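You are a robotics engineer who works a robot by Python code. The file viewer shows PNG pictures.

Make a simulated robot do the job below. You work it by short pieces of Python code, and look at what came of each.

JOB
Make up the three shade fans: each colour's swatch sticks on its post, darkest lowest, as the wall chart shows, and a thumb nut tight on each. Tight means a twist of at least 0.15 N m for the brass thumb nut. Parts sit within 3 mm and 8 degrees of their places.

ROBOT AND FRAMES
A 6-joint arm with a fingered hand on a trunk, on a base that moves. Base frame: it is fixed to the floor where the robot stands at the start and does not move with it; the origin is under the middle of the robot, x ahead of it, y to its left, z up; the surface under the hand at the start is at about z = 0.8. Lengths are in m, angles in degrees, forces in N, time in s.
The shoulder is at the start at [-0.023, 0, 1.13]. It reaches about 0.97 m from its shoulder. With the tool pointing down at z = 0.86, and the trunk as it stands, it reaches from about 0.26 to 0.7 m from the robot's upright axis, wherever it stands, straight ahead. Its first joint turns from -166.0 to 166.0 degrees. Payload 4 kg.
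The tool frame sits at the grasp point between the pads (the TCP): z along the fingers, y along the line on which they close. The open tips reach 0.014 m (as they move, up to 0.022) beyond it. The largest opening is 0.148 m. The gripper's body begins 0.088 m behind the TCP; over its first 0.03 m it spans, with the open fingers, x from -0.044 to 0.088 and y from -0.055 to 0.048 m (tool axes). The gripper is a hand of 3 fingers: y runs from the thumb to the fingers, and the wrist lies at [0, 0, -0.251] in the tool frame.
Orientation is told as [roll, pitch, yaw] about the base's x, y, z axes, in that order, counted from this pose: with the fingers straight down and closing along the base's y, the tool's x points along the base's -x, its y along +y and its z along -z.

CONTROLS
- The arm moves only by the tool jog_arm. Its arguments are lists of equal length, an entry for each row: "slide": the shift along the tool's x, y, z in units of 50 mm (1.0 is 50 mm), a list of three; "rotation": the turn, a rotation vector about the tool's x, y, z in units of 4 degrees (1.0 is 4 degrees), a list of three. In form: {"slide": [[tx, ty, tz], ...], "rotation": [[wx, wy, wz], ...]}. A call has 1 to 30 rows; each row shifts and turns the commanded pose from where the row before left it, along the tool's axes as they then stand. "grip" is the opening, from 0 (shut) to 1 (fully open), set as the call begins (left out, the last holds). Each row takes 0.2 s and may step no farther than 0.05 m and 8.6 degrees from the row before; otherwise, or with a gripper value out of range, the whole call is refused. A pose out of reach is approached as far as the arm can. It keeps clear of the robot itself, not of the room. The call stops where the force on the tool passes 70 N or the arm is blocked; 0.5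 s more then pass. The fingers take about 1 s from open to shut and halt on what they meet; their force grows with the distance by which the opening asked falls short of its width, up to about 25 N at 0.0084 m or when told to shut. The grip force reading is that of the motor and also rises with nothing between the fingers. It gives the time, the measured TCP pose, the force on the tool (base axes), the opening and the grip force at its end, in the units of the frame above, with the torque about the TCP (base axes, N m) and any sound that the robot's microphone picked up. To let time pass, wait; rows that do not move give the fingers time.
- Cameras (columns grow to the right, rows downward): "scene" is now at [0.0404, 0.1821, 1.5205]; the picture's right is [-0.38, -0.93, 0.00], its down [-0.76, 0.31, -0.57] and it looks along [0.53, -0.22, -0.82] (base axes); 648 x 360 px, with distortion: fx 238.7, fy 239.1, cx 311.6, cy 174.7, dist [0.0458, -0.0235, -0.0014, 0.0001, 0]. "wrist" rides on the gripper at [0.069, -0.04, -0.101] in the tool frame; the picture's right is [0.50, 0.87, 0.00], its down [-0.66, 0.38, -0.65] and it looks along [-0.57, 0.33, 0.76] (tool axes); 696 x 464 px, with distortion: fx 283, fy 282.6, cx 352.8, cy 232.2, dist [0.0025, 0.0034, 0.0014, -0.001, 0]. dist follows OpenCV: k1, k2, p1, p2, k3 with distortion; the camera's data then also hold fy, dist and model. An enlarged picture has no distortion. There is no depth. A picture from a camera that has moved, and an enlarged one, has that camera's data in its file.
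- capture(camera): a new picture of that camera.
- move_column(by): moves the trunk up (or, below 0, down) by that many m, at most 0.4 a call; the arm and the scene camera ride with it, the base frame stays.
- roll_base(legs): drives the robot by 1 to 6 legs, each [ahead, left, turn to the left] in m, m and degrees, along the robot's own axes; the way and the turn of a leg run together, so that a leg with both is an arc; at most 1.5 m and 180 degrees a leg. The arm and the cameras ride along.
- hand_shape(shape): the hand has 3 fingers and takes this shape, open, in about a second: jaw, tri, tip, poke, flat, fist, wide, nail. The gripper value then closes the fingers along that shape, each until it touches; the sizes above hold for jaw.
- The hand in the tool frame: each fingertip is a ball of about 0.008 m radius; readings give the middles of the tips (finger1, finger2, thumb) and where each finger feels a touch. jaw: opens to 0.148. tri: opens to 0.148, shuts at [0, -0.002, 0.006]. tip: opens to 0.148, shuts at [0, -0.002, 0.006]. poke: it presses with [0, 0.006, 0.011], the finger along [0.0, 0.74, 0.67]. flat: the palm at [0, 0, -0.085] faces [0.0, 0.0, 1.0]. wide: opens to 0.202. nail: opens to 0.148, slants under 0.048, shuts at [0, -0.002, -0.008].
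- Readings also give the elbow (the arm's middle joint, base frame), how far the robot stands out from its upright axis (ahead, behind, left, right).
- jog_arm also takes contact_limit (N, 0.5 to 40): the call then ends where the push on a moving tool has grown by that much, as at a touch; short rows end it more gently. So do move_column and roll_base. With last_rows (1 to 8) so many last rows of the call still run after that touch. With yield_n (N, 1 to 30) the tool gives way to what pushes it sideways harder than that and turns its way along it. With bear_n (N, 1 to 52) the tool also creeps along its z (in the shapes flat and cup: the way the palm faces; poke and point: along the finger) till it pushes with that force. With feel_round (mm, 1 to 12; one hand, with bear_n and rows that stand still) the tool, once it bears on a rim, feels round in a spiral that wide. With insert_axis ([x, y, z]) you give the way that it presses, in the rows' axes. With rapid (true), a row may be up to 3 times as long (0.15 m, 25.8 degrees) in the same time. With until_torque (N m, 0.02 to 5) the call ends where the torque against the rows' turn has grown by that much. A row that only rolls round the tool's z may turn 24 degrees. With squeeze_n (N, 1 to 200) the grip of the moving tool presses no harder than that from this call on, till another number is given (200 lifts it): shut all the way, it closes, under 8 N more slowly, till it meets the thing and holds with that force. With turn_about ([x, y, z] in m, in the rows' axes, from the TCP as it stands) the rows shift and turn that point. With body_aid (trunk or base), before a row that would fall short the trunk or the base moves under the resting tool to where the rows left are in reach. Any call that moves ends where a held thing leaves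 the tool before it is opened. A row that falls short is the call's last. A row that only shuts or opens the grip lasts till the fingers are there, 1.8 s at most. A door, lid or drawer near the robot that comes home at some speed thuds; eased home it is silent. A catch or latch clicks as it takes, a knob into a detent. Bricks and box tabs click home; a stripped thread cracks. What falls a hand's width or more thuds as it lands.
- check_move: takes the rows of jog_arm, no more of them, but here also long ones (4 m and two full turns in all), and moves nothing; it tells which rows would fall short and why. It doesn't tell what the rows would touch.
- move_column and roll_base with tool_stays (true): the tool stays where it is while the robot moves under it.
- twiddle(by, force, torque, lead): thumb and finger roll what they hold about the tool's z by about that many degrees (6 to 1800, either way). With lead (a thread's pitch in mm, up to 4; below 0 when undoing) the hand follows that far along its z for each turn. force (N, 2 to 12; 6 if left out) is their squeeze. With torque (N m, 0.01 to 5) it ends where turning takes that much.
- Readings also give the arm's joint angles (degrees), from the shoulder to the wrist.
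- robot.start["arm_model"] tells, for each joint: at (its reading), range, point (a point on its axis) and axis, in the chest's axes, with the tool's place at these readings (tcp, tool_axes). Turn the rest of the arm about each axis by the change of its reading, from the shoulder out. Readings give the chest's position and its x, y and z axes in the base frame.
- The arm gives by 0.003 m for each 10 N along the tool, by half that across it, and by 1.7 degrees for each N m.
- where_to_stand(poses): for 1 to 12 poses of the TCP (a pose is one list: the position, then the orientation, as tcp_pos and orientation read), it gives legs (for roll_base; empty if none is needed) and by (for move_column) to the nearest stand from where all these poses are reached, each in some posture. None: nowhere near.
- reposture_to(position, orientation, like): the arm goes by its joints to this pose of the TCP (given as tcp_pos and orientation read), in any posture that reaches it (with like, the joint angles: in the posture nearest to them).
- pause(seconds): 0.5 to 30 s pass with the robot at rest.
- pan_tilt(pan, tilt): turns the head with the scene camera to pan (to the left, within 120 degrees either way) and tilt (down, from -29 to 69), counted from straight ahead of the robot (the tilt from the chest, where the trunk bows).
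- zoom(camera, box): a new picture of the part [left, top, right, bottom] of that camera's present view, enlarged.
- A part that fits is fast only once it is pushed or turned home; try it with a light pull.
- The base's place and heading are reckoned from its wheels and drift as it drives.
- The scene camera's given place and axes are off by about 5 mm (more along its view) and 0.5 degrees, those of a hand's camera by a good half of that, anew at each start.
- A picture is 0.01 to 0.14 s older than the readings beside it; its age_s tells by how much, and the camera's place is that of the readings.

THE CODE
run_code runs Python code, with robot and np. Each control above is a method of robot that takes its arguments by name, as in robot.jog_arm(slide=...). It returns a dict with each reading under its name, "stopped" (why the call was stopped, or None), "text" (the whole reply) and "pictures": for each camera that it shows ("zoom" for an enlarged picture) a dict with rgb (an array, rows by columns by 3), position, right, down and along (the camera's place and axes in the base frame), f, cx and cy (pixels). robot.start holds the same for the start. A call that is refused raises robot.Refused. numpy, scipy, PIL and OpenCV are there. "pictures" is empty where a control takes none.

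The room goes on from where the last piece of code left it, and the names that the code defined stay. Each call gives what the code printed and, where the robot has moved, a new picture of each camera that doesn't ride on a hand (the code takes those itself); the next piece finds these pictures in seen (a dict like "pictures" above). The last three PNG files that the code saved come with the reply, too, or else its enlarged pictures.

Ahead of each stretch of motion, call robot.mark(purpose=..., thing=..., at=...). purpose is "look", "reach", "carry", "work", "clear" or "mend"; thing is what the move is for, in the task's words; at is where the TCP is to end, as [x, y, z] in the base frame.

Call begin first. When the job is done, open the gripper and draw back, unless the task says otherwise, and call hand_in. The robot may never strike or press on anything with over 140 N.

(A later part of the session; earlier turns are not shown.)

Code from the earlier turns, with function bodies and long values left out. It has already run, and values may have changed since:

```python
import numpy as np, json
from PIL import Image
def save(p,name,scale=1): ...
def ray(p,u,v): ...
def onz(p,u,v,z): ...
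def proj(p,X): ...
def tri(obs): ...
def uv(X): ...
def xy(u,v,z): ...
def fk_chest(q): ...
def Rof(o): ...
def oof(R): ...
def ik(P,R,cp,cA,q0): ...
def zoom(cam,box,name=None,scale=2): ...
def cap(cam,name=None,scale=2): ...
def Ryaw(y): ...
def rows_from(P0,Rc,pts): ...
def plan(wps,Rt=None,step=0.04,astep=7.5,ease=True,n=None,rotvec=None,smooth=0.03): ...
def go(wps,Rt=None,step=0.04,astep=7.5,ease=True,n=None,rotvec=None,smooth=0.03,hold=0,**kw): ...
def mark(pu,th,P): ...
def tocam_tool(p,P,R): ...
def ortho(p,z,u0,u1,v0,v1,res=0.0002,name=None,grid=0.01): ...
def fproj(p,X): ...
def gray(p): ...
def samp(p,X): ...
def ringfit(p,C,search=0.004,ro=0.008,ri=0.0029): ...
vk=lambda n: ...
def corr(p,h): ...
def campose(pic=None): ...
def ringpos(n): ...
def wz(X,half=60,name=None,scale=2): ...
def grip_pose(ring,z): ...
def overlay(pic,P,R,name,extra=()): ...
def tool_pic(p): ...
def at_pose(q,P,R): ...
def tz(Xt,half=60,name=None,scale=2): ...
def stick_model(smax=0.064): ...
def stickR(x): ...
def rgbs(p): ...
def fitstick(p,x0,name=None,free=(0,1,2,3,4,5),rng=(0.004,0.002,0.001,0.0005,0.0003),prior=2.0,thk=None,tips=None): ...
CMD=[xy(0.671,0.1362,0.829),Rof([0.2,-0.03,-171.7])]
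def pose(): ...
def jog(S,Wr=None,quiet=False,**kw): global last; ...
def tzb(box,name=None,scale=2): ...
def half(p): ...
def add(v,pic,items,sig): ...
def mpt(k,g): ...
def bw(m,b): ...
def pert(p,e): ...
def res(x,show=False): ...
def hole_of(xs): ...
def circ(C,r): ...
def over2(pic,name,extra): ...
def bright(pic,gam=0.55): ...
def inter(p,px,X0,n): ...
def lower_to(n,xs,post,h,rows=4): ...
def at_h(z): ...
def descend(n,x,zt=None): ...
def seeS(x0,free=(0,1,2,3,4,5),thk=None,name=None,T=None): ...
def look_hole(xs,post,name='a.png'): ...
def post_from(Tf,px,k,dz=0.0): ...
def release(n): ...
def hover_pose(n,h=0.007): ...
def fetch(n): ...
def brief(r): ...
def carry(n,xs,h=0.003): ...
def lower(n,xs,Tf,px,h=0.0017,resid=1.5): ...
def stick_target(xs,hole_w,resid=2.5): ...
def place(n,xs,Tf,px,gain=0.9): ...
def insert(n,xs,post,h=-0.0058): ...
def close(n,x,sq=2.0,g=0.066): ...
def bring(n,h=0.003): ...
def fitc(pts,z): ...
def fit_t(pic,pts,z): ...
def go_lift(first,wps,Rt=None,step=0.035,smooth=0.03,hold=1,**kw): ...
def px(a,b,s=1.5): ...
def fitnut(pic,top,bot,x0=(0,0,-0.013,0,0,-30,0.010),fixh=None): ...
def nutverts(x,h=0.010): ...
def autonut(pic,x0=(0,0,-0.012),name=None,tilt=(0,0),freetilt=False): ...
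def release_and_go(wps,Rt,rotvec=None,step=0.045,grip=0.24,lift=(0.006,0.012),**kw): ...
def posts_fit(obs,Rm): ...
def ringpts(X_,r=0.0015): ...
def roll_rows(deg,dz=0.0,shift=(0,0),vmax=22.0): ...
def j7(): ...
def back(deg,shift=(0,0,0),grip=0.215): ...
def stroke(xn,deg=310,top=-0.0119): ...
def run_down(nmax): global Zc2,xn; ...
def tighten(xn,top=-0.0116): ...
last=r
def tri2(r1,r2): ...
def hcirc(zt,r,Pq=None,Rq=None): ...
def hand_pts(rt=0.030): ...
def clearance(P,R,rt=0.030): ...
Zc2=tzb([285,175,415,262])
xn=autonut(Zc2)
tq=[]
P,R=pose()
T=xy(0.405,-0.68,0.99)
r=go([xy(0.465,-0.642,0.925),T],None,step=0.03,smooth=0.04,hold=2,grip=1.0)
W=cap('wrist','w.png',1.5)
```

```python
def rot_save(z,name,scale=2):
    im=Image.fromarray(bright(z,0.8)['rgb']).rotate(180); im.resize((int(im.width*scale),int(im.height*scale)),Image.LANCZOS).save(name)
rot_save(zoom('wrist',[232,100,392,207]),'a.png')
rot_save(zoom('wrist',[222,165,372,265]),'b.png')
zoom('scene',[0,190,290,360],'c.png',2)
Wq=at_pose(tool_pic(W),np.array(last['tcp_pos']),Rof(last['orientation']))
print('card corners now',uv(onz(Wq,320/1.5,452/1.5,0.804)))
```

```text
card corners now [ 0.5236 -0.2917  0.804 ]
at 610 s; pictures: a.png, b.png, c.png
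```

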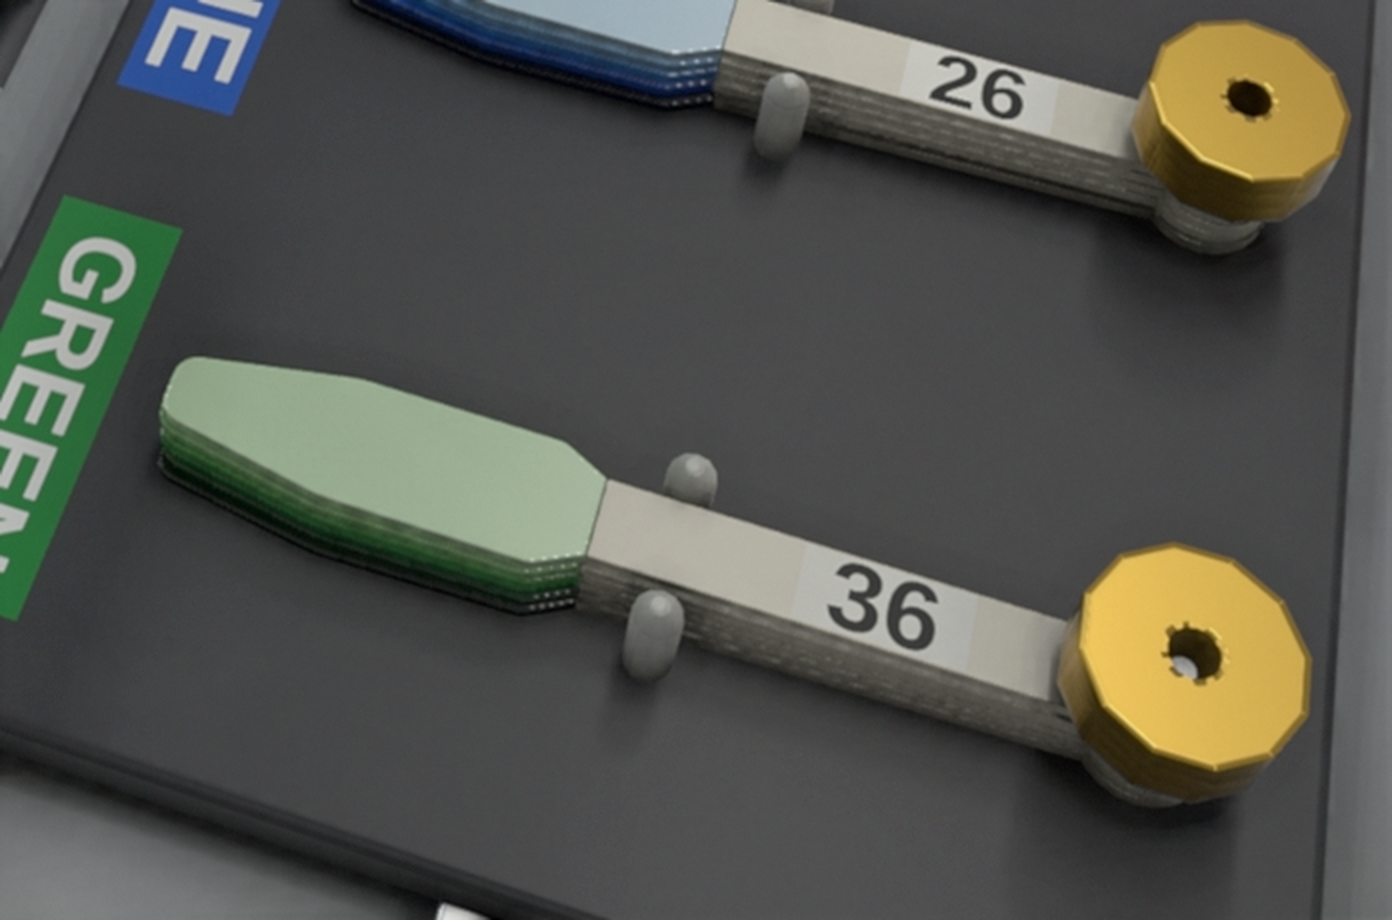

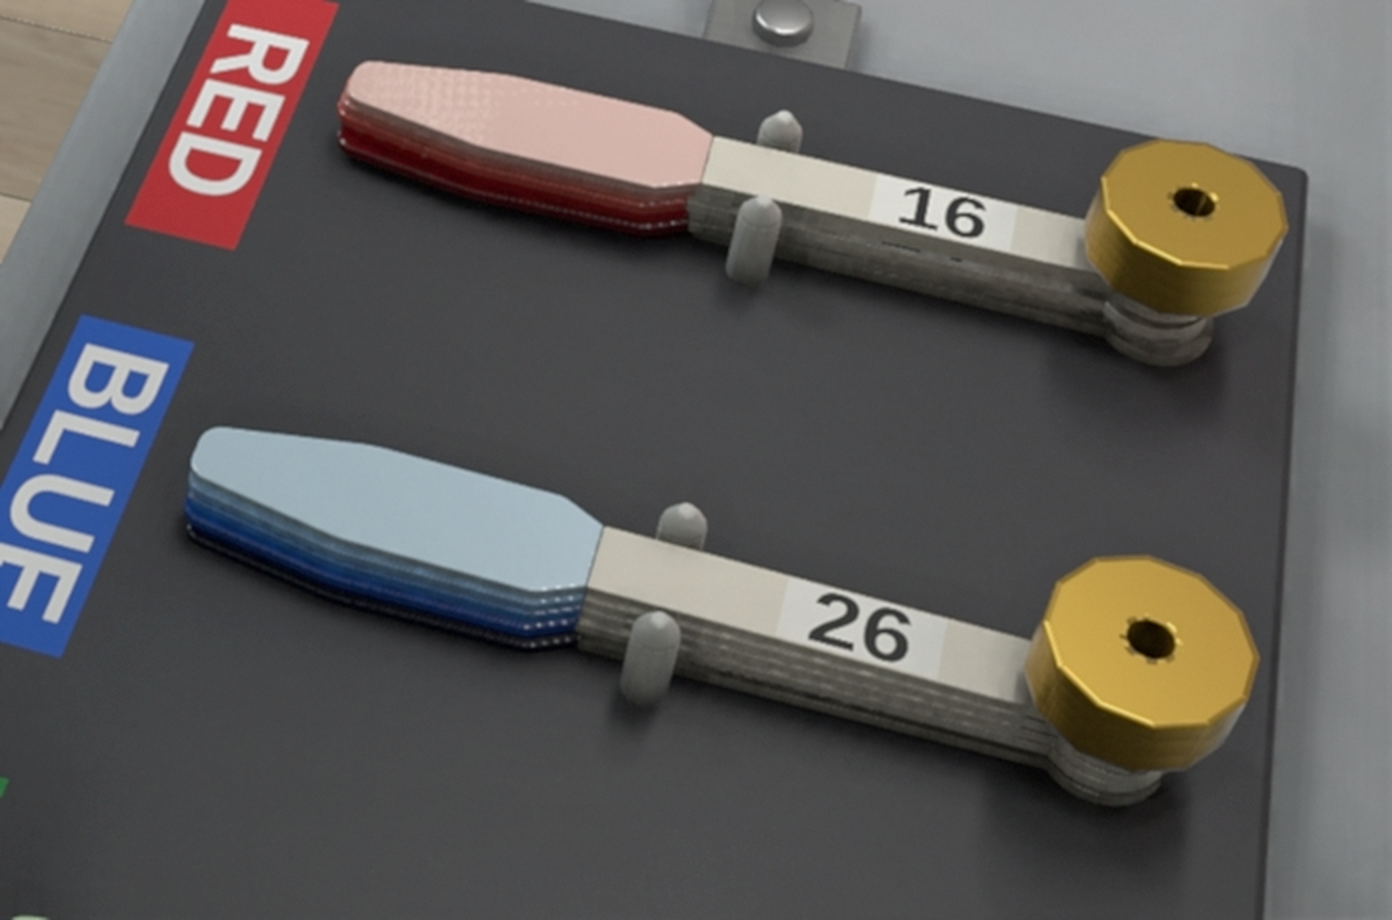

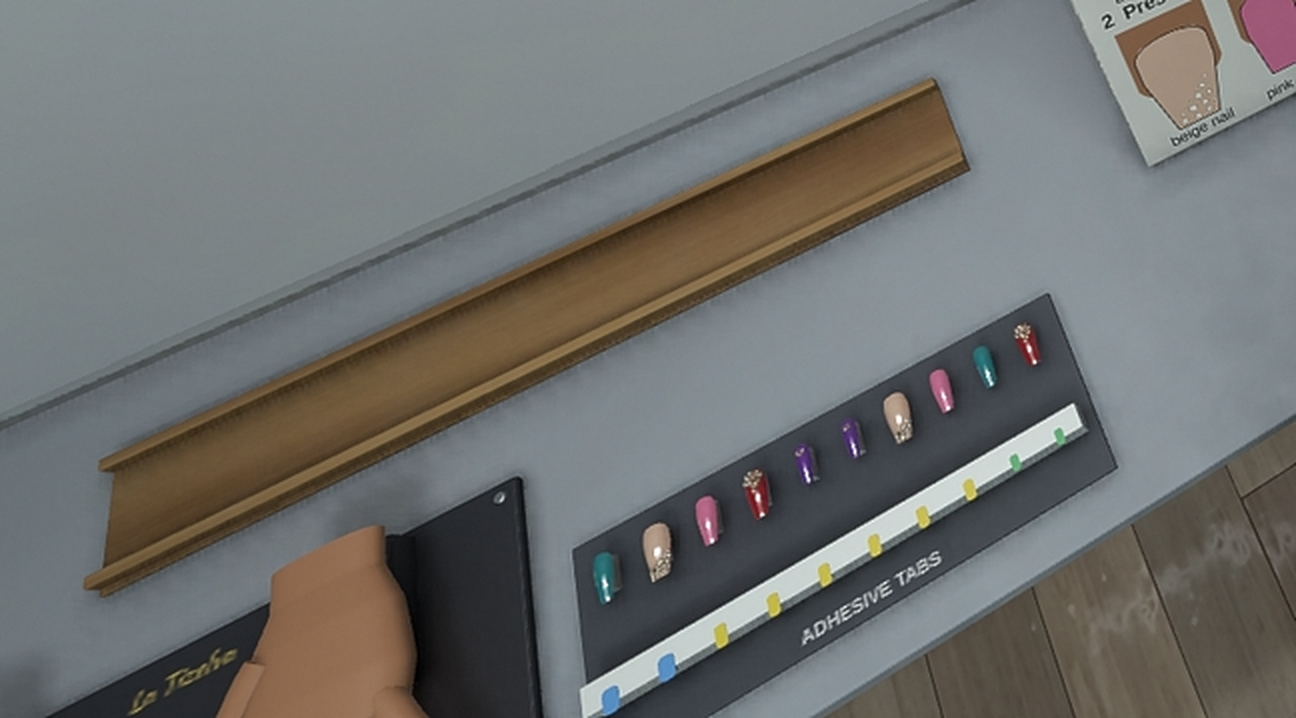

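Request:
hand_in()

```text
Handed in.
```

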